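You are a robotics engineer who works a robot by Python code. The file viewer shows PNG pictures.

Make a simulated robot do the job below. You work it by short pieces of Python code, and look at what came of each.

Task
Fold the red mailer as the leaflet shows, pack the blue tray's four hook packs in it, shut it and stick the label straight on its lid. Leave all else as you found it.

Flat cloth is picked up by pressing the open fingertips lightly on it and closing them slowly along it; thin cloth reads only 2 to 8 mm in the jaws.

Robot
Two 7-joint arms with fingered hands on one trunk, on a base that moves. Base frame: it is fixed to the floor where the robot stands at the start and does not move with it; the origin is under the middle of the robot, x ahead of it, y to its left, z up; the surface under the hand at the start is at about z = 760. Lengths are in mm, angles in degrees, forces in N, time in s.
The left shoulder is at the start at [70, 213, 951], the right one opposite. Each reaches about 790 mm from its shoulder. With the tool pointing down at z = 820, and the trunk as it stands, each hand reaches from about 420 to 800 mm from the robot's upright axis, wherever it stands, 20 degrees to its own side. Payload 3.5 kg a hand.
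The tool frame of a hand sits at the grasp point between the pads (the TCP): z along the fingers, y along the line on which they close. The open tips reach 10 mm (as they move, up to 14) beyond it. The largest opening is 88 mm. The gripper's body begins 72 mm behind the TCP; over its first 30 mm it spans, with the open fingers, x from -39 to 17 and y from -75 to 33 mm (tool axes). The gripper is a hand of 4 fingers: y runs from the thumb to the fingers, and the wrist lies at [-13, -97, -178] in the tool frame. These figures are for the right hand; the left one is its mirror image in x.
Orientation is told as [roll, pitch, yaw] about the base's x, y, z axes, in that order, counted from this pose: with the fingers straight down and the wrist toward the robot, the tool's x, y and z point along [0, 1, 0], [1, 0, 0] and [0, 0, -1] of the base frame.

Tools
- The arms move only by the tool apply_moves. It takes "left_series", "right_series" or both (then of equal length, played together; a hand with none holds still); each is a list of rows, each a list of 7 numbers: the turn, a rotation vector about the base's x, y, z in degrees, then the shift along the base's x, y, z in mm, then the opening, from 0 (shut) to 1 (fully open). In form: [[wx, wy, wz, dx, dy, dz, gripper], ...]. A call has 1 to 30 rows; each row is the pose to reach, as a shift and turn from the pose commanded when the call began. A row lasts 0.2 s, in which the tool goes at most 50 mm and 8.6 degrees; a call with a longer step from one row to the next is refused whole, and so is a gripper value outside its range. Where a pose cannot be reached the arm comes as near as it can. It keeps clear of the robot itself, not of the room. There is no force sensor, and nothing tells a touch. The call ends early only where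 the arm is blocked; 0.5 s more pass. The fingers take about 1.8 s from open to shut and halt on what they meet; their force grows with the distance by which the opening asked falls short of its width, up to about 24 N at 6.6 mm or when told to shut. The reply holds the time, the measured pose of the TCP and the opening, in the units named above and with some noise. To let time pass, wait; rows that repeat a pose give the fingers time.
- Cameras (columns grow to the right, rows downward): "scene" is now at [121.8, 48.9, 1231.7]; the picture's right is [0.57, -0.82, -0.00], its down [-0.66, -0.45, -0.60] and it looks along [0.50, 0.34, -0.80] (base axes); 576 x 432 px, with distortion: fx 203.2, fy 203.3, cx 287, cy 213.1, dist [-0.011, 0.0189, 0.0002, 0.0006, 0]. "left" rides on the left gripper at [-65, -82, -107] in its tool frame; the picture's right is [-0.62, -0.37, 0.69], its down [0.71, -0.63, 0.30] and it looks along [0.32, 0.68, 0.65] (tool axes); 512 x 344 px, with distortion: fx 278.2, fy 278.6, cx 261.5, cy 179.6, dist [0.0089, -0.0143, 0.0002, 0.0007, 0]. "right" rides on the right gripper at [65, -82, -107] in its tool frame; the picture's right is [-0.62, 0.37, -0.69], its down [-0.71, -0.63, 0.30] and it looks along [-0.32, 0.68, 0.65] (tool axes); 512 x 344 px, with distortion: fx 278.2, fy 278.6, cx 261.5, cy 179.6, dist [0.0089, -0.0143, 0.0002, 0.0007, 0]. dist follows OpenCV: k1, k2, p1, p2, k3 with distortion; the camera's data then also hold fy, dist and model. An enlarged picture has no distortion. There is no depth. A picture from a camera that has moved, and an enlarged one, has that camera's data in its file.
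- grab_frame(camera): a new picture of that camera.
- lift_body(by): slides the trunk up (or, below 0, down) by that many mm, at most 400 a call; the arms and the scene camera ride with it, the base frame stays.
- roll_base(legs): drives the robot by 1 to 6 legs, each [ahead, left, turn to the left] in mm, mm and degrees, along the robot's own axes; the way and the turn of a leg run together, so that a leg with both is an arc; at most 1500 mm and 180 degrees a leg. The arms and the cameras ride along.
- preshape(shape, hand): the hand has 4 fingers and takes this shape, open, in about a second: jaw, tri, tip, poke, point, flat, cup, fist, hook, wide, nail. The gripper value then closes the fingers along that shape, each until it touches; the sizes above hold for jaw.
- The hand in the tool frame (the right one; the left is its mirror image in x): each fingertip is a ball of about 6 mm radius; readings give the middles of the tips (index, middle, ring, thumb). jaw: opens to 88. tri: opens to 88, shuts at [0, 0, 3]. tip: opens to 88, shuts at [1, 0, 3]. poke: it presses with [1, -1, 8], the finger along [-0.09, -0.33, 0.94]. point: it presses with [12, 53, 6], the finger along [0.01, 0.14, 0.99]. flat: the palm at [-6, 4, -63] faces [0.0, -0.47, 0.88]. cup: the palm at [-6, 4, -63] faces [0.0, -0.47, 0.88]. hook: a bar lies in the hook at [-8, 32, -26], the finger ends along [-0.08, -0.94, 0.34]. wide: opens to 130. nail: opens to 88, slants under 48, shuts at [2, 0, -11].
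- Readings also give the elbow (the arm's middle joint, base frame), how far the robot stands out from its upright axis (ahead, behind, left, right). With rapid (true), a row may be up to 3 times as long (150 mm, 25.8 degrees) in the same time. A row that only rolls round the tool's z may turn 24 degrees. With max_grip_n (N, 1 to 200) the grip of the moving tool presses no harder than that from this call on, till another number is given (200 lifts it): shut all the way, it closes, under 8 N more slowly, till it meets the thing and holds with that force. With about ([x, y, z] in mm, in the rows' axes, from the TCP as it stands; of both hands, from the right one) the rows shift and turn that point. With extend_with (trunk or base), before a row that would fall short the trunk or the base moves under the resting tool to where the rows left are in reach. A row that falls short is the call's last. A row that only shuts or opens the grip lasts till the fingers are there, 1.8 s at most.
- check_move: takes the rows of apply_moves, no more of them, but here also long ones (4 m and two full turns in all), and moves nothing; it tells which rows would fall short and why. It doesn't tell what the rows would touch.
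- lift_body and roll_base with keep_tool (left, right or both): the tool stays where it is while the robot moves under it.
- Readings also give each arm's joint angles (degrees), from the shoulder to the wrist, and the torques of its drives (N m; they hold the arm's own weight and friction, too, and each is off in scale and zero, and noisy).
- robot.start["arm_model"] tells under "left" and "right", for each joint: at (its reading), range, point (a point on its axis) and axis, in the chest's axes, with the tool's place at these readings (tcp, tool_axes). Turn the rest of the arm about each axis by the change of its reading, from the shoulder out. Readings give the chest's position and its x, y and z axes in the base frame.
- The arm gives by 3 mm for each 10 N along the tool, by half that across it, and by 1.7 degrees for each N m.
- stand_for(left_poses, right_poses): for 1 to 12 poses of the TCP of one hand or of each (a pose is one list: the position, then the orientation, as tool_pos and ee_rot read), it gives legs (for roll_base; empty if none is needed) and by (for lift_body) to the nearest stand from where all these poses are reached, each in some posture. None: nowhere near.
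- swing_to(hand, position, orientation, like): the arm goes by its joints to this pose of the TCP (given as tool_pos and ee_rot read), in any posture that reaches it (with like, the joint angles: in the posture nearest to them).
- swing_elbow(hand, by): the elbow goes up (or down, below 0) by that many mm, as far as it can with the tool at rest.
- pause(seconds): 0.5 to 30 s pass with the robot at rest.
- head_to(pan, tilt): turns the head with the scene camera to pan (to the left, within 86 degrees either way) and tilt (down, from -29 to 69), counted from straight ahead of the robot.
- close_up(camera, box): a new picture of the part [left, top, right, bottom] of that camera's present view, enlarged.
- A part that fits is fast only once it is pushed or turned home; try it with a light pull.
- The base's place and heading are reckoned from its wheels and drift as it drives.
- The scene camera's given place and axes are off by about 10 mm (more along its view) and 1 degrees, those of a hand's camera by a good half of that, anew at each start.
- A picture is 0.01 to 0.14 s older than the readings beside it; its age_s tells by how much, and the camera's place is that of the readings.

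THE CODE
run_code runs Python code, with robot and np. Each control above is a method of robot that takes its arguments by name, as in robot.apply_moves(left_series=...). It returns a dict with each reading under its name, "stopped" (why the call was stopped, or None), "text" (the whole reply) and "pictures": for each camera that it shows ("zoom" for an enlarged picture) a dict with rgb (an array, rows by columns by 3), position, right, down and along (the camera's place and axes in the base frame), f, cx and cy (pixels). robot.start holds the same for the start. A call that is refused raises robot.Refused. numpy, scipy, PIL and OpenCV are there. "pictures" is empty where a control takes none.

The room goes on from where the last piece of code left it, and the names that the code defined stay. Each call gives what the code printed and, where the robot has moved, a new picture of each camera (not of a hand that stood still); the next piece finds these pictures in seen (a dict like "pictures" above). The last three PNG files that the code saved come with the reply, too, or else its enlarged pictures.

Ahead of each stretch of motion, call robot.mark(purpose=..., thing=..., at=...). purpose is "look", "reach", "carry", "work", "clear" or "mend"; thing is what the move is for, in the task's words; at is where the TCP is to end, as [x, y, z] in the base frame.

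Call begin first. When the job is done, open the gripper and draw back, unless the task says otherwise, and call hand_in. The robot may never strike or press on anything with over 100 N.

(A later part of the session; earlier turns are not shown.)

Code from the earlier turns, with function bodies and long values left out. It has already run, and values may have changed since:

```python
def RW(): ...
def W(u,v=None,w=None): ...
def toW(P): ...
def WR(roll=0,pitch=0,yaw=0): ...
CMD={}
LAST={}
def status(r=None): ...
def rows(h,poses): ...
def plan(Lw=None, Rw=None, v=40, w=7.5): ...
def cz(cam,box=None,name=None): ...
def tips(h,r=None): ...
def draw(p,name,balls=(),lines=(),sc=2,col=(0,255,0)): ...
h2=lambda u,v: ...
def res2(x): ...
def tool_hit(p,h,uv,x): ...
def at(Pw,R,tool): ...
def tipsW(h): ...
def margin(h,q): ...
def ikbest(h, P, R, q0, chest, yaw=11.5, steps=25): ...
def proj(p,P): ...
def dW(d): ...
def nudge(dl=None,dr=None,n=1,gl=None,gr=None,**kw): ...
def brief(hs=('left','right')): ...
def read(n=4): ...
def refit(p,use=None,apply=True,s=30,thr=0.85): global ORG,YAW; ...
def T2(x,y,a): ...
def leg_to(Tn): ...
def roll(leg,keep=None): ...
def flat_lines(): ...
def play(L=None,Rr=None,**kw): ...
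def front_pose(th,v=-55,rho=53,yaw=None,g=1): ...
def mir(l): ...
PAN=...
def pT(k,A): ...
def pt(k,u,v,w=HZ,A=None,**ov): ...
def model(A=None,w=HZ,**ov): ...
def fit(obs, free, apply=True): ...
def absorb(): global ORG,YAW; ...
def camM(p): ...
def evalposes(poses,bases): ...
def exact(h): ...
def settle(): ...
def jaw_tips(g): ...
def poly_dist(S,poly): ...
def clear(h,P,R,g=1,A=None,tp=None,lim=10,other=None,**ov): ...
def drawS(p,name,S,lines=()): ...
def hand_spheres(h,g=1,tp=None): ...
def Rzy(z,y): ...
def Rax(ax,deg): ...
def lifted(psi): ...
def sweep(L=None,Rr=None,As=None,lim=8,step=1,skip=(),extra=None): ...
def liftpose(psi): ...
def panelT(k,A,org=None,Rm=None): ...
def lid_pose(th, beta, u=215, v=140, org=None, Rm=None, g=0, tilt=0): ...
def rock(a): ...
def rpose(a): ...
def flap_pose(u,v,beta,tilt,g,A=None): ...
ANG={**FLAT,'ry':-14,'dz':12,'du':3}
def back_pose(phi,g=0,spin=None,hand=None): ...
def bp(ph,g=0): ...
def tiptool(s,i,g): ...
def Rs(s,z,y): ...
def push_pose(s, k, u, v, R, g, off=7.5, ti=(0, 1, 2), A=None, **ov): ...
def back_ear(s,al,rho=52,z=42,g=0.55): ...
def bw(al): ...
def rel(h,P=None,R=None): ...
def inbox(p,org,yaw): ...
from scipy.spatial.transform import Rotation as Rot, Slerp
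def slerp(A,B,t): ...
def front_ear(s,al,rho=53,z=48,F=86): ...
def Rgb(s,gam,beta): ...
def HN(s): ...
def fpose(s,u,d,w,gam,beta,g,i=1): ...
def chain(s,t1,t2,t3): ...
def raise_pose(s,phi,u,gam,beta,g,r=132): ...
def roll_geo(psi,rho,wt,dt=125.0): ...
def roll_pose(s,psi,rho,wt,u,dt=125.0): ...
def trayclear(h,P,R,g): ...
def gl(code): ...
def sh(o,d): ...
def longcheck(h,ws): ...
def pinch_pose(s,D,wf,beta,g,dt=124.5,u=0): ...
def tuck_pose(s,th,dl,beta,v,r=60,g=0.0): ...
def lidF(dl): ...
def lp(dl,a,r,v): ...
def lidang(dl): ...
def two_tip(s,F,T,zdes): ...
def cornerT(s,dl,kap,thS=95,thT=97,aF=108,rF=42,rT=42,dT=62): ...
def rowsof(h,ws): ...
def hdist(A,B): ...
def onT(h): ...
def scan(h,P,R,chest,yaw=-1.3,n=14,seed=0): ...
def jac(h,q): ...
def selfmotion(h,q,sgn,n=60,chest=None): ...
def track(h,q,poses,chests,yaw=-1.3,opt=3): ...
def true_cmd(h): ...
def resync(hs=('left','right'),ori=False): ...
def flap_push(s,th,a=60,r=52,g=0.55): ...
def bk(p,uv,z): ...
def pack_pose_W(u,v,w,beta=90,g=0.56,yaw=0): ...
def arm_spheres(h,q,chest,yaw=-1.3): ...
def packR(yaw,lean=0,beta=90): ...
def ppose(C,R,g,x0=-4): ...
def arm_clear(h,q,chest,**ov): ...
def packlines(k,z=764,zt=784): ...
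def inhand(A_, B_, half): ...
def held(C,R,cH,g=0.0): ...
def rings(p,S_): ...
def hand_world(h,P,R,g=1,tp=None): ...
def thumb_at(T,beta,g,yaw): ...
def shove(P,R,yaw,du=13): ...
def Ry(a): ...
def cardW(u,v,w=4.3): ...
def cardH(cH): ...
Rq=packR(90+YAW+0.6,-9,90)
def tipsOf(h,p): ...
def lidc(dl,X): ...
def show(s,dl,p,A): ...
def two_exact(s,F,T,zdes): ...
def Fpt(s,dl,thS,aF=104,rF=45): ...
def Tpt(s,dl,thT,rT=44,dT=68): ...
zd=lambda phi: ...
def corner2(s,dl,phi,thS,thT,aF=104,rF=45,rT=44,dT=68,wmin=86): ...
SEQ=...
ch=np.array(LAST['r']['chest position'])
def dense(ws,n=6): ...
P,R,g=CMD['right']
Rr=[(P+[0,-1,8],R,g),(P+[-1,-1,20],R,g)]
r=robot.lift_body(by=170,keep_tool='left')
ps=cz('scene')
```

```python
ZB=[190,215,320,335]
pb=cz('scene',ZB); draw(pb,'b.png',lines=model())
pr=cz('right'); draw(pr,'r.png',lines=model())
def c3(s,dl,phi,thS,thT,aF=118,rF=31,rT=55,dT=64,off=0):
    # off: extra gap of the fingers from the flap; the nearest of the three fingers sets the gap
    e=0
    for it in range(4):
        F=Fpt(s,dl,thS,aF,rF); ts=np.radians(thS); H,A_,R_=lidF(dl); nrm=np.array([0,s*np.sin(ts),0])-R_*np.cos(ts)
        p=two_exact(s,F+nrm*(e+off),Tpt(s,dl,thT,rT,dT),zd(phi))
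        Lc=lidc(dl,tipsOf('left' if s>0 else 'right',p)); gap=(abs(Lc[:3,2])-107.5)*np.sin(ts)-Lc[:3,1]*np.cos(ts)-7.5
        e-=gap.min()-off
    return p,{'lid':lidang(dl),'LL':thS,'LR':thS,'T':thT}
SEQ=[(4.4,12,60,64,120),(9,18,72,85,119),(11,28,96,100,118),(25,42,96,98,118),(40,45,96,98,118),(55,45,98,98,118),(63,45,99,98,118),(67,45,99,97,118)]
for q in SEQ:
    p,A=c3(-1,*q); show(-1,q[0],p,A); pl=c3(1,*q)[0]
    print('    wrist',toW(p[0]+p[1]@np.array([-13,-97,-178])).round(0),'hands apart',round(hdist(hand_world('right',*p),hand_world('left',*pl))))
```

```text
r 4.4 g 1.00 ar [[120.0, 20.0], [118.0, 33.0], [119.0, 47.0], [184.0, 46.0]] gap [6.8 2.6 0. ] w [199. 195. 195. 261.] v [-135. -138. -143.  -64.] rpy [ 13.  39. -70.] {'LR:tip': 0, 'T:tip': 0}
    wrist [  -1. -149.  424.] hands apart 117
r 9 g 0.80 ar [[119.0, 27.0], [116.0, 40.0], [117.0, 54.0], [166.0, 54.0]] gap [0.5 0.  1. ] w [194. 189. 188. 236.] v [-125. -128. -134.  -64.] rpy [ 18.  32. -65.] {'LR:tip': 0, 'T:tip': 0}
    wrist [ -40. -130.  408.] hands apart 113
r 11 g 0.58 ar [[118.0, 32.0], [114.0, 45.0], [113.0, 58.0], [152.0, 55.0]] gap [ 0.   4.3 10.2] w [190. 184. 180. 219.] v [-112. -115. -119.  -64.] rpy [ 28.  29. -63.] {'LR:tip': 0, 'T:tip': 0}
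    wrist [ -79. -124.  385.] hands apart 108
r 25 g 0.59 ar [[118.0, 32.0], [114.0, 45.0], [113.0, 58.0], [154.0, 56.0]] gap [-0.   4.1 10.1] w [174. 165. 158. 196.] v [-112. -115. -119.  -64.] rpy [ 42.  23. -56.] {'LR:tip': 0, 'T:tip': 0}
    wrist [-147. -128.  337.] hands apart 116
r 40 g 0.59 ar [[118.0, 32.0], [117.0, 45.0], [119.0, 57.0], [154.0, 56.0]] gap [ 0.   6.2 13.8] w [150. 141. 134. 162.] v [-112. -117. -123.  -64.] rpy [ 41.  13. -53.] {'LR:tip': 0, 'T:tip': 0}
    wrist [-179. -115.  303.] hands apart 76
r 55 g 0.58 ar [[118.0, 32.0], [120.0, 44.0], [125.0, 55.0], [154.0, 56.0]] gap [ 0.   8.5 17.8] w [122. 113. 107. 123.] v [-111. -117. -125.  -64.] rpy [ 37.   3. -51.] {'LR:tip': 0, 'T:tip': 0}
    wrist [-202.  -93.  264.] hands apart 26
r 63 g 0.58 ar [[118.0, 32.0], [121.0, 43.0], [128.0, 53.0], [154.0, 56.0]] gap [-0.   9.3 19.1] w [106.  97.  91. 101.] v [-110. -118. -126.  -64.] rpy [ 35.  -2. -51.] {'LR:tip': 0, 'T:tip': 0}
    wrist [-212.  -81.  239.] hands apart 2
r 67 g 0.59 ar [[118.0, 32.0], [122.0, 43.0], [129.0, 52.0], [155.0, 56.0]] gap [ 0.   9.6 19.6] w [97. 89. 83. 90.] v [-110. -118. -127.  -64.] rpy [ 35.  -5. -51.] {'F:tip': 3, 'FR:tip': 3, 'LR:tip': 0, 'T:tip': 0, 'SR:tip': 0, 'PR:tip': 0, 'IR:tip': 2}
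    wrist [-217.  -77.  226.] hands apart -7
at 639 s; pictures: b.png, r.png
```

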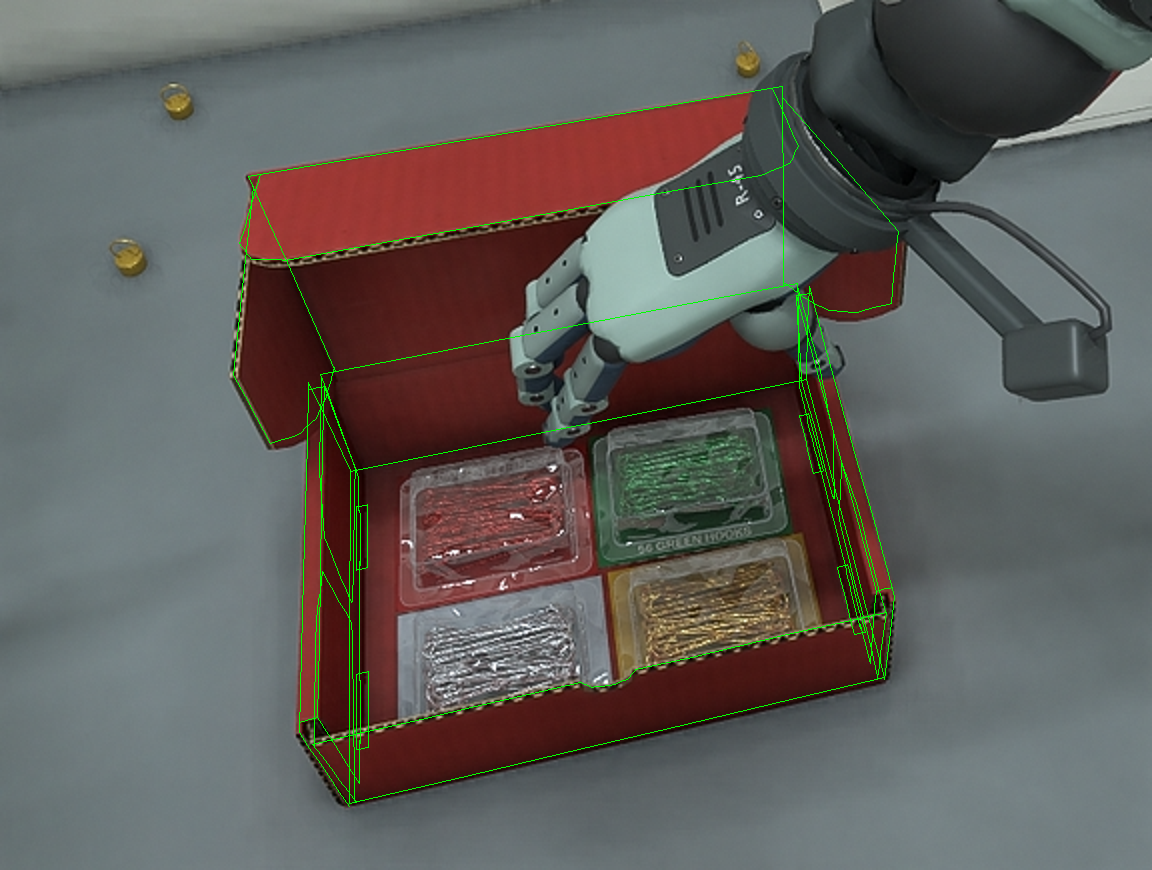

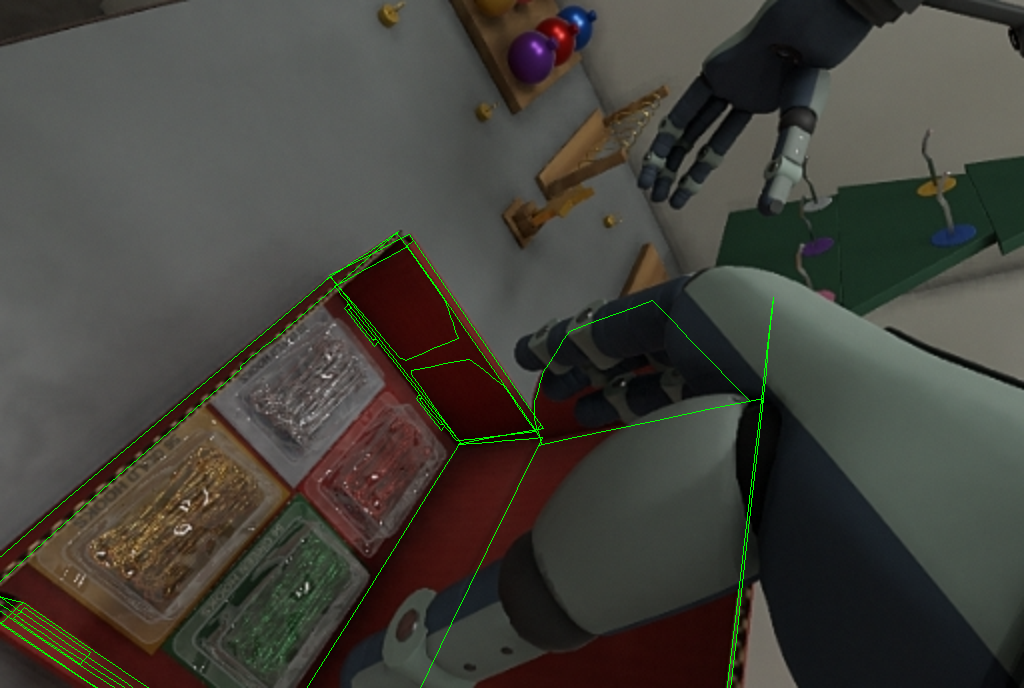

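```python
res=[]
for aF in (105,112,120,128):
  for rF in (26,32,38):
    for rT in (42,48,54):
      for dT in (64,72,80,86):
        for phi in (40,48,56,64):
            p,A=c3(-1,67,phi,97,97,aF,rF,rT,dT); Sx=hand_world('right',*p)
            apart=2*(-(toW(Sx[:,:3])[:,1])-Sx[:,3]).min()
            if apart<30: continue
            X=tipsOf('right',p)
            # distance of the three fingertips from the wall's top (v 111..121, w<=82.5)
            dv=np.maximum(0,abs(abs(X[:3,1])-116)-5); dw=np.maximum(0,X[:3,2]-82.5); dd=np.hypot(dv,dw)-6
            Lc=lidc(67,X); ts=np.radians(97); gap=(abs(Lc[:3,2])-107.5)*np.sin(ts)-Lc[:3,1]*np.cos(ts)-7.5
            res.append((round(dd.min(),1),round(apart),aF,rF,rT,dT,phi,gap.round(0).tolist(),X[:,2].round(0).tolist(),X[:3,1].round(0).tolist(),round(p[2],2)))
res.sort(key=lambda r:-(min(r[0],3)*3+r[3]*0.8+r[4]*0.3+min(r[1],60)*0.05))
for r_ in res[:25]: print(r_)
```

```text
(np.float64(3.3), 32, 128, 32, 54, 86, 56, [-0.0, 10.0, 22.0], [100.0, 92.0, 86.0, 91.0], [-111.0, -120.0, -131.0], 0.34)
(np.float64(2.1), 59, 128, 32, 54, 86, 64, [0.0, 10.0, 21.0], [100.0, 91.0, 83.0, 91.0], [-111.0, -120.0, -129.0], 0.34)
(np.float64(3.6), 36, 128, 32, 48, 86, 48, [-0.0, 10.0, 20.0], [100.0, 92.0, 87.0, 96.0], [-111.0, -120.0, -129.0], 0.32)
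(np.float64(3.9), 44, 128, 32, 42, 86, 40, [-0.0, 9.0, 19.0], [100.0, 93.0, 89.0, 102.0], [-111.0, -119.0, -128.0], 0.3)
(np.float64(5.3), 60, 120, 26, 54, 86, 64, [-0.0, 11.0, 23.0], [103.0, 94.0, 88.0, 91.0], [-112.0, -122.0, -133.0], 0.44)
(np.float64(4.2), 56, 120, 26, 54, 80, 64, [-0.0, 10.0, 21.0], [103.0, 93.0, 86.0, 91.0], [-112.0, -121.0, -131.0], 0.48)
(np.float64(3.8), 49, 112, 26, 54, 86, 56, [-0.0, 12.0, 24.0], [100.0, 92.0, 88.0, 91.0], [-112.0, -123.0, -134.0], 0.51)
(np.float64(7.5), 36, 128, 26, 54, 86, 64, [0.0, 11.0, 23.0], [106.0, 97.0, 90.0, 91.0], [-112.0, -121.0, -132.0], 0.39)
(np.float64(2.8), 47, 112, 26, 54, 80, 56, [0.0, 11.0, 23.0], [100.0, 91.0, 86.0, 91.0], [-112.0, -122.0, -133.0], 0.55)
(np.float64(2.2), 58, 120, 32, 42, 86, 40, [-0.0, 10.0, 21.0], [97.0, 91.0, 87.0, 102.0], [-111.0, -120.0, -130.0], 0.37)
(np.float64(6.6), 33, 120, 26, 54, 86, 56, [0.0, 12.0, 24.0], [103.0, 95.0, 90.0, 91.0], [-112.0, -122.0, -134.0], 0.44)
(np.float64(4.8), 31, 128, 26, 54, 80, 64, [0.0, 10.0, 21.0], [106.0, 96.0, 88.0, 91.0], [-112.0, -120.0, -130.0], 0.43)
(np.float64(3.0), 73, 112, 26, 48, 86, 56, [0.0, 11.0, 23.0], [100.0, 91.0, 86.0, 96.0], [-112.0, -122.0, -133.0], 0.49)
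(np.float64(4.2), 88, 120, 26, 48, 86, 64, [0.0, 10.0, 21.0], [103.0, 93.0, 86.0, 96.0], [-112.0, -120.0, -131.0], 0.42)
(np.float64(4.7), 63, 128, 26, 48, 86, 64, [0.0, 10.0, 21.0], [106.0, 96.0, 88.0, 96.0], [-112.0, -120.0, -130.0], 0.35)
(np.float64(5.9), 57, 120, 26, 48, 86, 56, [0.0, 11.0, 22.0], [103.0, 94.0, 89.0, 96.0], [-112.0, -121.0, -132.0], 0.42)
(np.float64(2.3), 79, 112, 26, 54, 86, 64, [0.0, 11.0, 23.0], [100.0, 91.0, 85.0, 91.0], [-112.0, -122.0, -133.0], 0.51)
(np.float64(1.3), 64, 128, 32, 48, 86, 56, [-0.0, 9.0, 19.0], [100.0, 91.0, 84.0, 96.0], [-111.0, -119.0, -128.0], 0.32)
(np.float64(4.1), 53, 120, 26, 48, 80, 56, [0.0, 10.0, 21.0], [103.0, 94.0, 87.0, 96.0], [-112.0, -120.0, -130.0], 0.46)
(np.float64(2.6), 35, 105, 26, 54, 86, 48, [0.0, 12.0, 25.0], [97.0, 91.0, 88.0, 91.0], [-112.0, -123.0, -136.0], 0.57)
(np.float64(4.5), 44, 112, 26, 48, 86, 48, [0.0, 12.0, 24.0], [100.0, 93.0, 89.0, 96.0], [-112.0, -122.0, -134.0], 0.49)
(np.float64(1.2), 55, 120, 32, 48, 86, 48, [-0.0, 11.0, 22.0], [97.0, 90.0, 85.0, 96.0], [-111.0, -120.0, -131.0], 0.38)
(np.float64(3.5), 41, 112, 26, 48, 80, 48, [0.0, 11.0, 22.0], [100.0, 92.0, 88.0, 96.0], [-112.0, -122.0, -132.0], 0.52)
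(np.float64(0.5), 54, 120, 32, 54, 86, 56, [0.0, 11.0, 23.0], [97.0, 89.0, 84.0, 91.0], [-111.0, -121.0, -132.0], 0.41)
(np.float64(7.3), 35, 128, 26, 48, 86, 56, [0.0, 10.0, 21.0], [106.0, 97.0, 91.0, 96.0], [-112.0, -121.0, -131.0], 0.35)
at 639 s; pictures: none, as the robot has not moved
```

```python
KW=dict(aF=116,rF=29,rT=48,dT=81)
SEQ=[(4.4,36,60,64),(9,42,72,85),(11,50,96,100),(25,56,96,98),(40,57,96,98),(55,57,98,98),(63,57,99,98),(67,57,99,97)]
for q in SEQ:
    p,A=c3(-1,*q,**KW); show(-1,q[0],p,A); pl=c3(1,*q,**KW)[0]
    print('    wrist',toW(p[0]+p[1]@np.array([-13,-97,-178])).round(0),'hands apart',round(hdist(hand_world('right',*p),hand_world('left',*pl))),clear('right',*p,lim=12,**A))
ch=np.array(LAST['r']['chest position'])
pre=[(W(-62,-110,225),packR(25,-4,80),0.97),(W(-35,-175,240),WR(20,25,-40),0.97)]
longcheck('left',[c3(1,*q,**KW)[0] for q in SEQ])
longcheck('right',pre+[c3(-1,*q,**KW)[0] for q in SEQ])
for h,s,pr_ in(('left',1,[]),('right',-1,[p[:2] for p in pre])):
    ws=[tuple(CMD[h][:2])]+pr_+[c3(s,*q,**KW)[0][:2] for q in SEQ]; D=dense(ws,8)
    tr=track(h,np.array(LAST['r'][h+'_joint angles']),D,[ch]*len(D))
    for i in [len(pr_)+j for j in (0,2,4,7)]: print('  ',h,SEQ[i-len(pr_)][0],tr[8*i+7][0].round(0),(tr[8*i+7][1]-ch).round(0))
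```

```text
r 4.4 g 0.94 ar [[116.0, 13.0], [108.0, 25.0], [103.0, 38.0], [182.0, 40.0]] gap [16.1  7.7  0.2] w [195. 186. 180. 259.] v [-142. -139. -138.  -81.] rpy [ 49.  45. -66.] {'LR:tip': 0, 'T:tip': 0}
    wrist [ -86. -176.  370.] hands apart 150 {'LR:tip': 0, 'LR:finger': 10, 'T:tip': 0, 'T:finger': 6}
r 9 g 0.73 ar [[116.0, 22.0], [108.0, 34.0], [103.0, 47.0], [166.0, 47.0]] gap [10.   4.3  0.1] w [191. 182. 175. 237.] v [-133. -131. -131.  -81.] rpy [ 54.  39. -61.] {'LR:tip': 0, 'T:tip': 0}
    wrist [-116. -168.  349.] hands apart 150 {'LR:tip': 0, 'T:tip': 0}
r 11 g 0.48 ar [[116.0, 30.0], [108.0, 41.0], [101.0, 53.0], [153.0, 49.0]] gap [4.  0.8 0. ] w [188. 178. 170. 221.] v [-116. -112. -109.  -81.] rpy [ 67.  42. -57.] {'LR:tip': 0, 'T:tip': 0}
    wrist [-144. -164.  312.] hands apart 150 {'LR:tip': 0, 'T:tip': 0}
r 25 g 0.47 ar [[116.0, 30.0], [109.0, 42.0], [104.0, 55.0], [155.0, 49.0]] gap [1.3 0.  1.3] w [173. 162. 152. 200.] v [-113. -111. -111.  -81.] rpy [ 71.  35. -46.] {'LR:tip': 0, 'T:tip': 0}
    wrist [-174. -180.  278.] hands apart 150 {'LR:tip': 0, 'T:tip': 0}
r 40 g 0.46 ar [[116.0, 30.0], [112.0, 43.0], [111.0, 57.0], [155.0, 49.0]] gap [-0.   3.5  9.5] w [150. 139. 129. 168.] v [-112. -114. -119.  -81.] rpy [ 59.  24. -42.] {'LR:tip': 0, 'T:tip': 0}
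    wrist [-184. -182.  271.] hands apart 150 {'LR:tip': 0, 'T:tip': 0}
r 55 g 0.46 ar [[116.0, 30.0], [116.0, 42.0], [119.0, 54.0], [155.0, 49.0]] gap [ 0.   7.9 17.6] w [123. 112. 104. 129.] v [-111. -117. -125.  -81.] rpy [ 46.  11. -39.] {'LR:tip': 0, 'T:tip': 0}
    wrist [-196. -160.  257.] hands apart 132 {'LR:tip': 0, 'T:tip': 0}
r 63 g 0.45 ar [[116.0, 30.0], [118.0, 41.0], [122.0, 51.0], [155.0, 49.0]] gap [ 0.   9.5 20.4] w [106.  97.  90. 107.] v [-110. -118. -128.  -81.] rpy [ 41.   4. -39.] {'LR:tip': 0, 'T:tip': 0}
    wrist [-205. -144.  240.] hands apart 95 {'FR:tip': 10, 'LR:tip': 0, 'T:tip': 0, 'SR:tip': 4, 'PR:tip': 4, 'IR:tip': 9}
r 67 g 0.46 ar [[116.0, 30.0], [118.0, 41.0], [123.0, 50.0], [156.0, 49.0]] gap [-0.  10.  21.2] w [98. 89. 82. 96.] v [-110. -119. -129.  -81.] rpy [ 40.   1. -38.] {'FR:tip': 3, 'LR:tip': 0, 'T:tip': 0, 'SR:tip': 1, 'PR:tip': 0, 'IR:tip': 2}
    wrist [-209. -137.  230.] hands apart 80 {'F:tip': 10, 'FR:tip': 3, 'LR:tip': 0, 'T:tip': 0, 'SR:tip': 1, 'PR:tip': 0, 'IR:tip': 2}
every row is in reach
left fingertips at the last pose, as now bent (base frame): [[499.0, 369.0, 859.0], [493.0, 378.0, 849.0], [486.0, 389.0, 842.0], [418.0, 312.0, 858.0]]
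right hand would fall short: row 3, 4, 5, 6 (row 3: the arm would meet the robot's body; short by 23.0 mm and 72.0 degrees; another posture of the arm reaches the last pose; with extend_with the robot looks for a place from which the rows are in reach)
right fingertips at the last pose, as now bent (base frame): [[496.0, 120.0, 858.0], [490.0, 111.0, 848.0], [481.0, 102.0, 842.0], [418.0, 177.0, 858.0]]
   left 4.4 [125.  38.  53. 116.  45.  13.  84.] [289. 368. 128.]
   left 11 [116.  40.  54. 128.  41.  41.  88.] [299. 378.  93.]
   left 40 [110.  48.  49. 134.  26.  50.  44.] [284. 411.  55.]
   left 67 [112.   7.  36. 132.  62.  59.  88.] [354. 220.  93.]
   right 4.4 [120.  38.  60. 114.  49.  13.  82.] [ 280. -383.  113.]
   right 11 [114.  40.  57. 126.  42.  41.  87.] [ 286. -391.   85.]
   right 40 [108.  47.  51. 133.  27.  49.  44.] [ 270. -422.   50.]
   right 67 [111.   9.  39. 131.  61.  59.  82.] [ 344. -252.   86.]
at 642 s; pictures: scene
```

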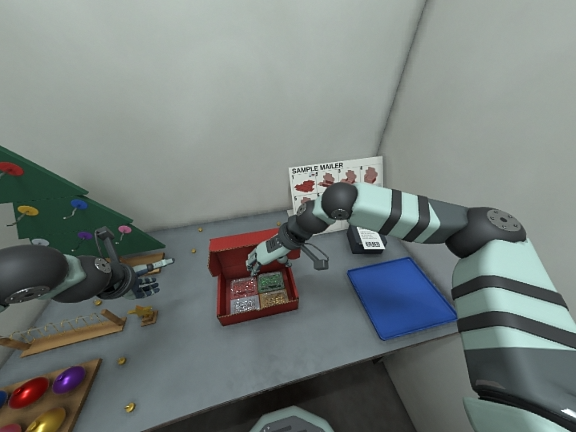

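```python
pA=c3(-1,*SEQ[0],**KW)[0]; pA2=(pA[0]+RW()@np.array([-4,-30,24]),pA[1],1.0)
ws=[tuple(CMD['right'][:2])]+[p[:2] for p in pre]+[pA2[:2]]; D=dense(ws,5)
tr=track('right',np.array(LAST['r']['right_joint angles']),D,[ch]*len(D))
for t in tr: print(t[0].round(0),(t[1]-ch).round(0))
def tst(ws):
    t=robot.check_move(right_series=rowsof('right',ws))['text'].split('\n')[0]; print(t[:200])
tst([(P,R,0.97) for P,R in D])
for mid in [[(W(-62,-120,228),packR(30,0,60),1),(W(-30,-170,245),WR(35,35,-30),1)],
            [(W(-62,-120,228),WR(20,0,30),1),(W(-30,-170,245),WR(45,20,-30),1)],
            [(W(-62,-140,228),WR(0,-20,30),1),(W(-30,-190,245),WR(40,0,-30),1)],
            [(W(-40,-170,235),slerp(CMD['right'][1],pA[1],0.5),1)]]:
    tst(mid+[pA2,pA]+[c3(-1,*q,**KW)[0] for q in SEQ[1:]])
```

```text
[101.  43.  89. 113.  53.  -6. -96.] [ 290. -401.   43.]
[101.  47.  89. 120.  53.   4. -83.] [ 277. -416.   43.]
[103.  49.  89. 126.  55.  13. -68.] [ 269. -423.   47.]
[106.  49.  87. 131.  60.  21. -51.] [ 267. -423.   57.]
[111.  46.  83. 135.  67.  28. -30.] [ 271. -412.   77.]
[116.  45.  79. 132.  69.  22. -15.] [ 268. -407.   95.]
[120.  44.  74. 128.  69.  15.  -2.] [ 263. -404.  111.]
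[124.  43.  70. 124.  69.   8.  10.] [ 257. -403.  123.]
[127.  43.  66. 119.  68.   0.  20.] [ 251. -403.  131.]
[129.  43.  62. 114.  68.  -8.  29.] [ 247. -404.  136.]
[129.  44.  61. 114.  63.  -6.  39.] [ 245. -408.  133.]
[128.  45.  60. 114.  60.  -3.  48.] [ 245. -411.  128.]
[127.  46.  61. 115.  57.   1.  58.] [ 247. -413.  123.]
[125.  45.  61. 115.  55.   5.  68.] [ 251. -412.  117.]
[123.  45.  62. 115.  53.  10.  78.] [ 258. -409.  112.]
right hand would fall short: row 15 (row 15: the arm would meet the robot's body; short by 3.0 mm and 72.0 degrees; another posture of the arm reaches the last pose; with extend_with the robot looks f
right hand would fall short: row 3, 4, 5, 6, 7 (row 3: the arm would meet the robot's body; short by 17.0 mm and 72.0 degrees; another posture of the arm reaches the last pose; with extend_with the ro
right hand would fall short: row 3, 4, 5, 6, 7 (row 3: the arm would meet the robot's body; short by 18.0 mm and 73.0 degrees; another posture of the arm reaches the last pose; with extend_with the ro
right hand would fall short: row 3, 4, 5, 6, 7 (row 3: the arm would meet the robot's body; short by 20.0 mm and 74.0 degrees; another posture of the arm reaches the last pose; with extend_with the ro
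right hand would fall short: row 2, 3, 4, 5, 6 (row 2: the arm would meet the robot's body; short by 75.0 mm and 79.0 degrees; another posture of the arm reaches the last pose; with extend_with the ro
at 647 s; pictures: scene
```

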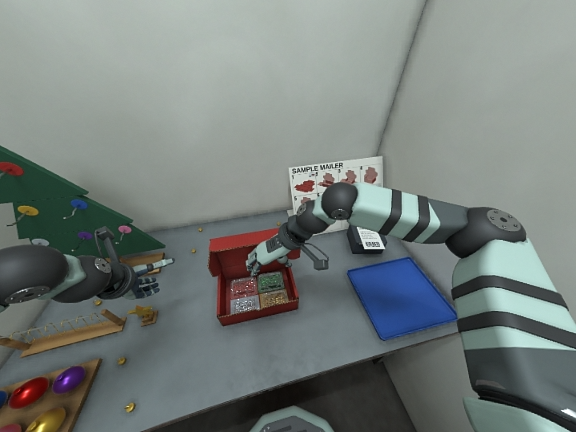

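```python
def unwrap(rs):
    prev=np.zeros(3); out=[]
    for r_ in rs:
        v=np.array(r_[:3],float); n=np.linalg.norm(v)
        if n>1:
            alt=v*(1-360/n)
            if np.linalg.norm(alt-prev)<np.linalg.norm(v-prev): v=alt
        prev=v; out.append([float(x) for x in v]+[float(x) for x in r_[3:]])
    return out
_rows0=rows; _rowsof0=rowsof
rows=lambda h,ser: unwrap(_rows0(h,ser))
rowsof=lambda h,ws: unwrap(_rowsof0(h,ws))
pAl=c3(1,SEQ[0][0],SEQ[0][1],78,64,**KW)[0]
def offp(p,d,g=None): return (p[0]+RW()@np.array(d,float),p[1],p[2] if g is None else g)
wsR=[(W(-60,-115,226),WR(20,0,30),0.97),(W(-25,-165,246),WR(42,25,-32),0.97),offp(pA,(-3,-22,22),0.97),offp(pA,(-1,-7,8))]
cl=CMD['left']
wsL=[(cl[0]+RW()@np.array([2,-15,6]),slerp(cl[1],pAl[1],0.3),1),(cl[0]+RW()@np.array([10,-50,20]),slerp(cl[1],pAl[1],0.7),0.95),offp(pAl,(-3,28,22),0.9),offp(pAl,(-1,7,8))]
L,Rr=plan(wsL,wsR,v=[40,40,34,12],w=8.2); sweep(L,Rr,lim=12); play(L,Rr,check=True)
tst([offp(pA,(0,0,0))]*0+wsR+[c3(-1,*q,**KW)[0] for q in SEQ])
```

```text
27 rows; closest (mm,row): {'r T:finger': (0, 5), 'r T:tip': (2, 5), 'l T:tip': (7, 26), 'r LR:tip': (6, 26), 'l LL:tip': (10, 26)}
every row is in reach
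left fingertips at the last pose, as now bent (base frame): [[568.0, 389.0, 957.0], [557.0, 383.0, 948.0], [544.0, 381.0, 942.0], [542.0, 328.0, 1031.0]]
right fingertips at the last pose, as now bent (base frame): [[574.0, 94.0, 961.0], [564.0, 97.0, 952.0], [551.0, 99.0, 947.0], [543.0, 157.0, 1027.0]]
every row is in reach
at 650 s; pictures: scene
```

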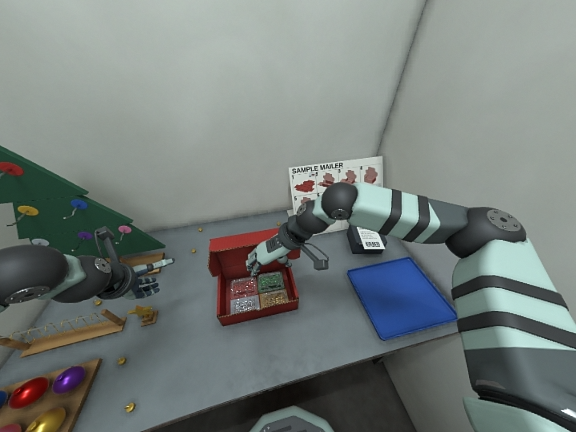

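```python
wsR=[(W(-78,-125,226),WR(20,0,30),0.97),(W(-32,-172,250),WR(42,25,-32),0.97),offp(pA,(-3,-22,22),0.97),offp(pA,(-1,-7,8))]
L,Rr=plan(wsL,wsR,v=[40,40,34,12],w=8.4); sweep(L[:-2],Rr[:-2],lim=16)
t=play(L,Rr,check=True)['text']; assert t.startswith('every row')
worst=min(min(clear('right',*p,lim=50).values(),default=50) for p in Rr[:-2]); print(worst); assert worst>=8
robot.mark(purpose='reach',thing='mailer lid corners (tuck and side flaps)',at=pA[0].round(0).tolist())
play(L,Rr,max_grip_n=200)
pb=cz('scene',ZB); draw(pb,'b.png',lines=model())
pl=cz('left'); draw(pl,'l.png',lines=model()); pr=cz('right'); draw(pr,'r.png',lines=model())
```

```text
24 rows; closest (mm,row): {'r T:tip': (11, 3), 'r T:finger': (11, 3), 'r LR:tip': (15, 23)}
every row is in reach
left fingertips at the last pose, as now bent (base frame): [[568.0, 389.0, 957.0], [557.0, 383.0, 948.0], [544.0, 381.0, 942.0], [542.0, 328.0, 1031.0]]
right fingertips at the last pose, as now bent (base frame): [[574.0, 94.0, 961.0], [564.0, 97.0, 952.0], [551.0, 99.0, 947.0], [543.0, 157.0, 1027.0]]
11
t 658.1 stopped None chest [4.2, 250.8, 1140.0]
left W [ 37.1 116.4 233.8] rpy [-52.2  50.9  72.4] err [0.8 0.5 0.1] [-0.3  0.3 -0.2] w 73.6 jaw 
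   q [127.0, 39.1, 53.3, 119.8, 46.2, 15.4, 97.0] tq [12.02, -1.44, 4.95, -2.02, -0.44, 0.31, -0.05] 
   tips [[-5.1, 44.3, 3.2], [9.1, 43.2, 3.4], [22.9, 44.5, -0.4], [0.1, -45.5, 1.8]] elb [284.0, 626.6, 1270.5]
right W [  43.  -119.7  233.6] rpy [ 49.4  44.8 -66.2] err [ 0.9  0.2 -0.4] [ 0.2  0.1 -0.1] w 78.4 jaw 
   q [99.6, 44.2, 91.7, 112.5, 70.1, 18.9, 74.8] tq [12.23, -1.05, 6.26, -1.04, -0.45, 0.34, 0.03] 
   tips [[5.0, 47.0, 2.5], [-9.2, 48.5, 3.5], [-23.0, 46.5, 1.1], [0.3, -48.1, 2.4]] elb [289.1, -152.3, 1175.9]
at 658 s; pictures: scene, right, left, b.png, l.png, r.png
```

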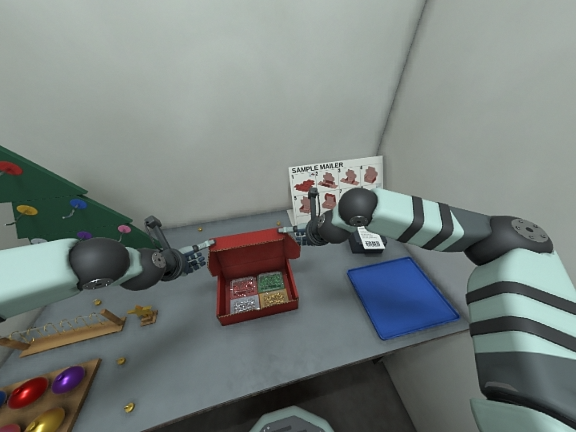

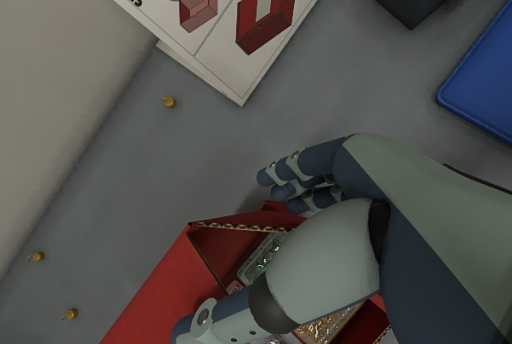

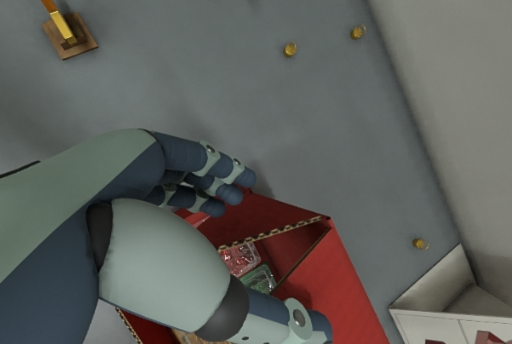

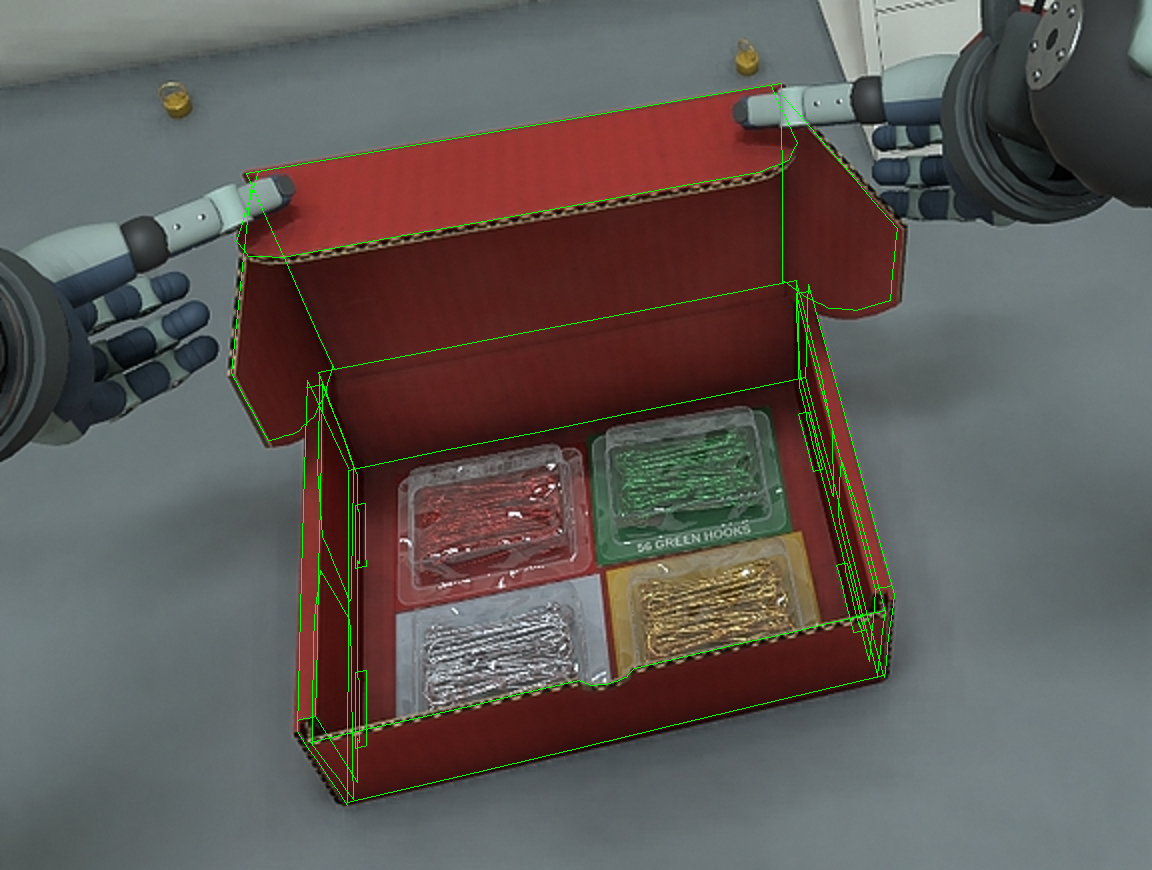

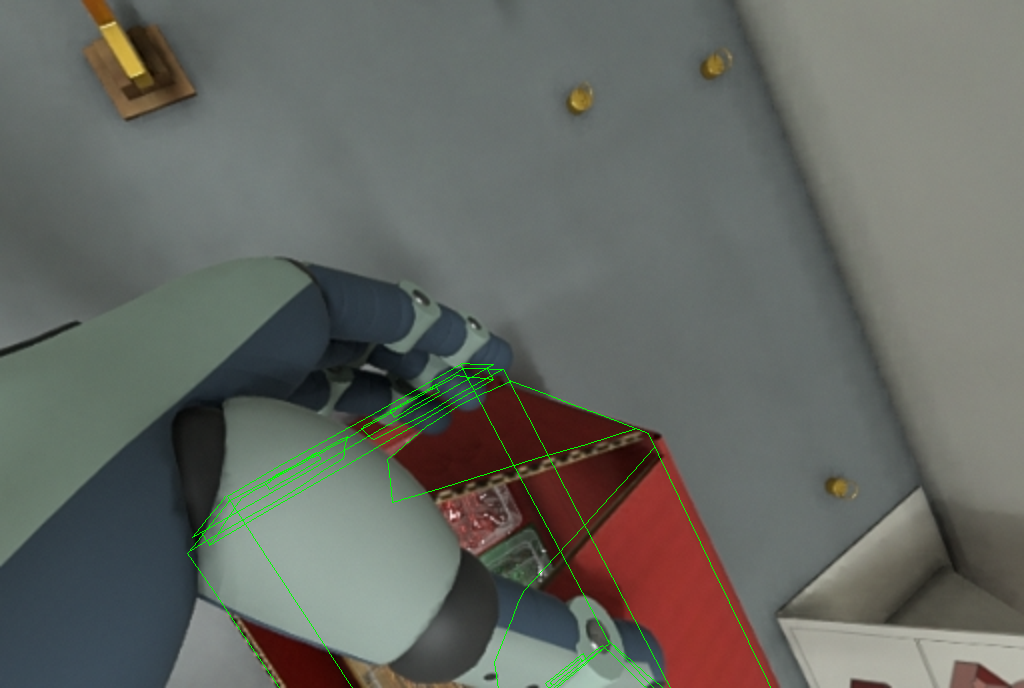

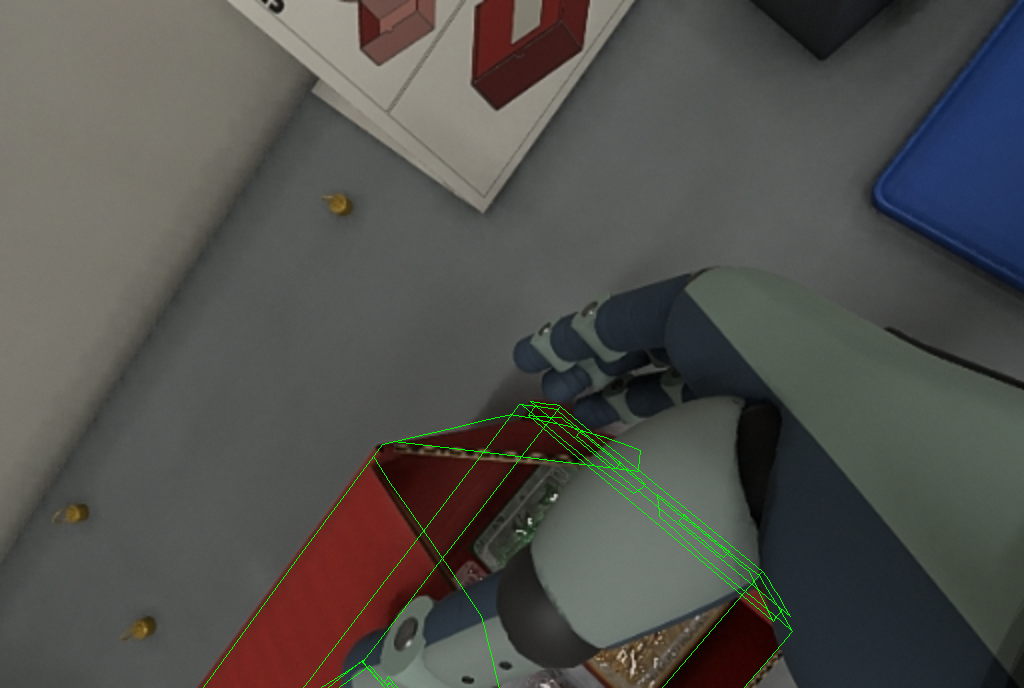

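```python
def arc(keys,ns,**kw):
    # keys: (dl,phi,thL,thR,thT); the first is the present one
    L=[];Rr=[];As=[]
    for a,b,n in zip(keys[:-1],keys[1:],ns):
        for s in np.linspace(0,1,n+1)[1:]:
            dl,phi,tl,tr_,tT=np.array(a)*(1-s)+np.array(b)*s
            L.append(c3(1,dl,phi,tl,tT,**{**KW,**kw})[0]); Rr.append(c3(-1,dl,phi,tr_,tT,**{**KW,**kw})[0]); As.append({'lid':lidang(dl),'LL':tl,'LR':tr_,'T':tT})
    return L,Rr,As
K0=(4.4,36,78,60,64); K1=(9,42,83,73,85); K2=(11,48,100,97,101)
L,Rr,As=arc([K0,K1,K2],[6,6]); L=[pAl]+L; Rr=[pA]+Rr; As=[As[0]]+As
sweep(L[1:],Rr[1:],As[1:],lim=6)
t=play(L,Rr,check=True)['text']; assert t.startswith('every row')
robot.mark(purpose='work',thing='mailer tuck and lid flaps',at=Rr[-1][0].round(0).tolist())
play(L,Rr); ANG.update(As[-1])
def look3(zb=None):
    global pb,pl,pr
    pb=cz('scene',zb or ZB); draw(pb,'b.png',lines=model())
    pl=cz('left'); draw(pl,'l.png',lines=model()); pr=cz('right'); draw(pr,'r.png',lines=model())
def tipstate(dl):
    for h in('left','right'):
        Lc=lidc(dl,toW(tips(h))); r_=np.hypot(Lc[:3,1],abs(Lc[:3,2])-107.5); th=np.degrees(np.arctan2(Lc[:3,1],abs(Lc[:3,2])-107.5)+np.arcsin(7.5/r_))
        a,r2=Lc[3,0]-154,Lc[3,1]; tT=np.degrees(np.arctan2(r2,a)+np.arcsin(7.5/np.hypot(a,r2)))
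        print(h,'arv',Lc.round(1).tolist(),'flap by finger',th.round(1),'tuck by thumb',round(tT,1),'w',toW(tips(h))[:,2].round(1))
look3(); tipstate(11)
```

```text
12 rows; closest (mm,row): {'l LL:tip': (0, 0), 'l T:tip': (0, 0), 'r LR:tip': (0, 0), 'r T:tip': (0, 0)}
every row is in reach
left fingertips at the last pose, as now bent (base frame): [[555.0, 367.0, 935.0], [545.0, 362.0, 926.0], [534.0, 361.0, 917.0], [513.0, 315.0, 994.0]]
right fingertips at the last pose, as now bent (base frame): [[554.0, 116.0, 934.0], [544.0, 119.0, 924.0], [533.0, 122.0, 916.0], [511.0, 175.0, 995.0]]
t 661.2 stopped None chest [4.0, 250.5, 1139.4]
left W [ 16.2 100.5 204.5] rpy [-66.2  44.2  54.3] err [0.4 1.6 0.9] [-0.2  0.2 -0.4] w 37.2 jaw 
   q [120.0, 42.3, 49.2, 127.3, 33.2, 35.6, 81.8] tq [10.47, -1.8, 4.73, -1.39, -0.54, 0.23, -0.09] 
   tips [[-4.8, 20.8, 3.3], [9.3, 25.0, 2.3], [22.3, 27.5, -0.5], [-0.9, -24.9, 3.4]] elb [292.1, 640.0, 1240.5]
right W [  15.3 -100.7  203. ] rpy [ 64.2  42.9 -56.5] err [-0.6 -0.8 -0.7] [ 0.2  0.4 -0.2] w 41.1 jaw 
   q [92.3, 47.5, 87.6, 124.7, 58.6, 39.2, 76.2] tq [9.43, -1.05, 5.37, -0.21, -0.62, -0.02, -0.05] 
   tips [[5.2, 22.9, 2.9], [-8.3, 26.6, 2.7], [-23.0, 28.3, -0.3], [0.7, -27.1, 2.0]] elb [284.3, -164.1, 1148.8]
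left arv [[120.0, 31.3, 111.4], [110.0, 42.1, 110.7], [102.6, 53.4, 110.6], [152.9, 47.1, 83.7]] flap by finger [96.6 95.9 94.7] tuck by thumb 100.5 w [192.2 180.3 170.8 221.5]
right arv [[117.8, 32.0, -114.0], [108.2, 42.1, -112.7], [100.7, 55.2, -112.0], [153.2, 49.5, -82.9]] flap by finger [91.9 93.1 93.1] tuck by thumb 99.7 w [189.9 178.6 168.7 221.3]
at 661 s; pictures: scene, right, left, b.png, l.png, r.png
```

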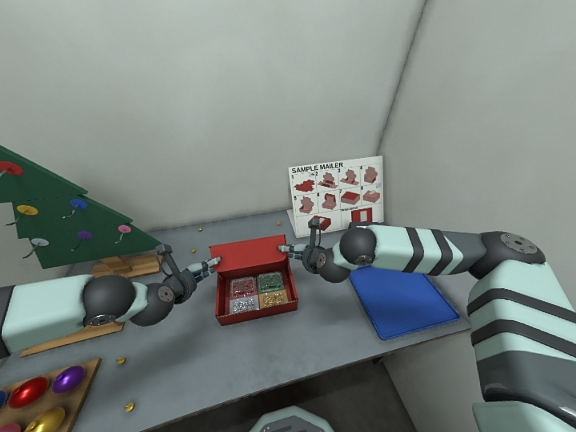

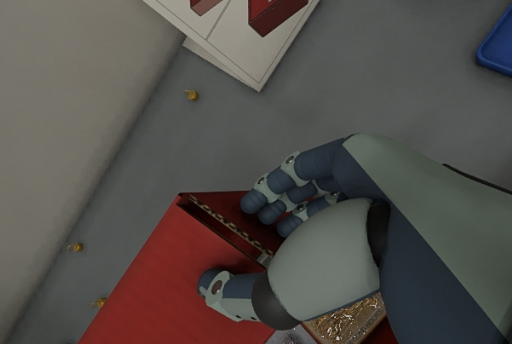

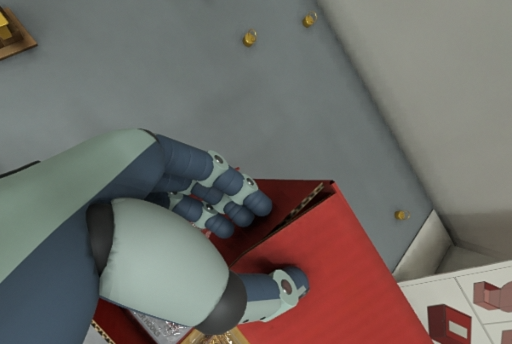

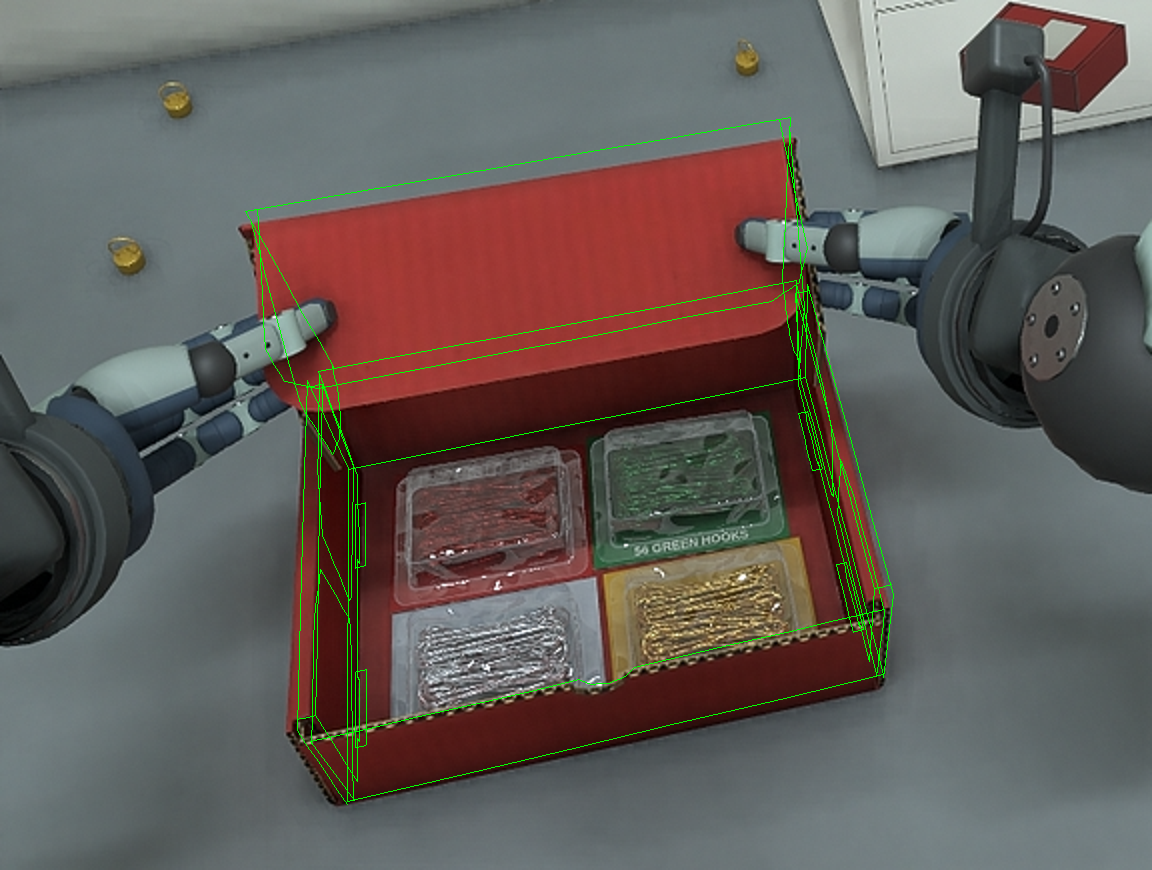

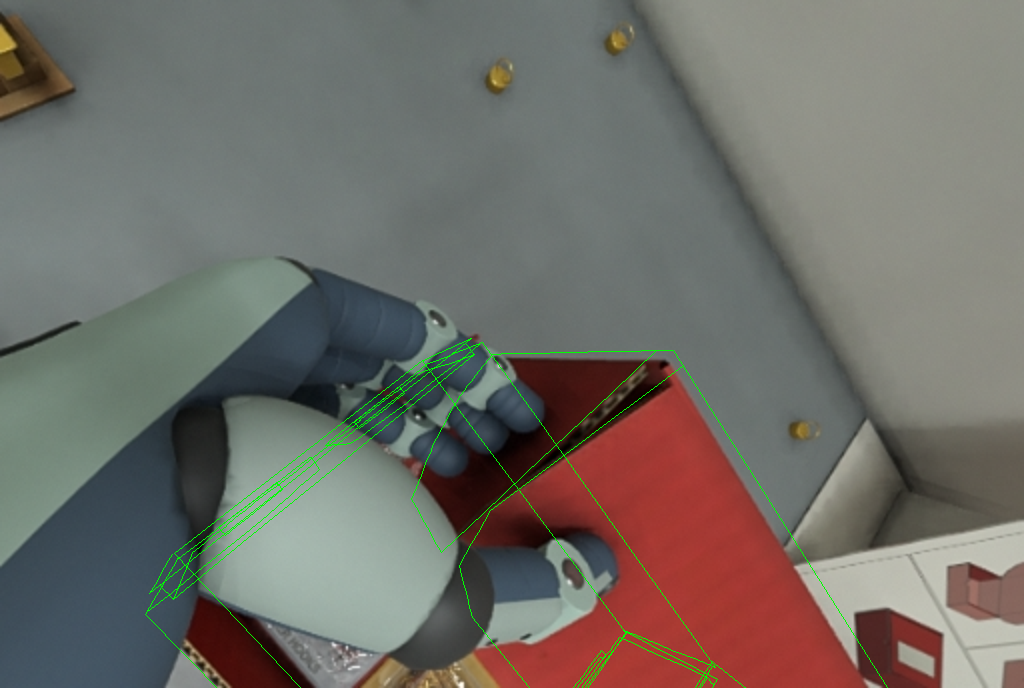

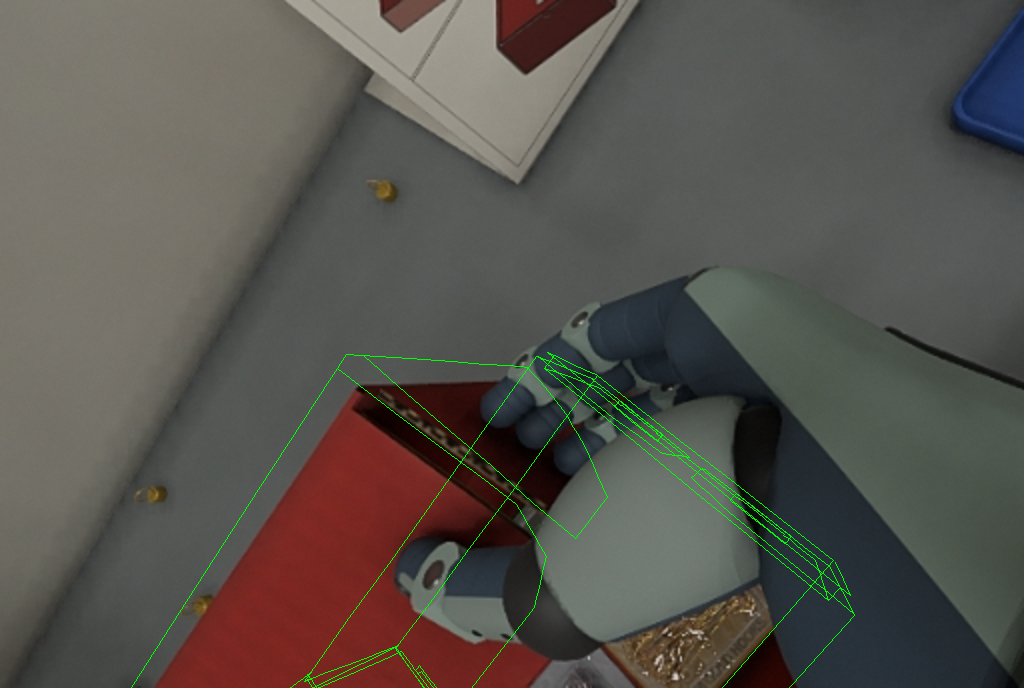

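```python
draw(pb,'b0.png')
pL=cz('scene',[210,240,262,300]); draw(pL,'bl.png')
pR=cz('scene',[262,228,314,288]); draw(pR,'br.png')
```

```text
at 661 s; pictures: b0.png, bl.png, br.png
```

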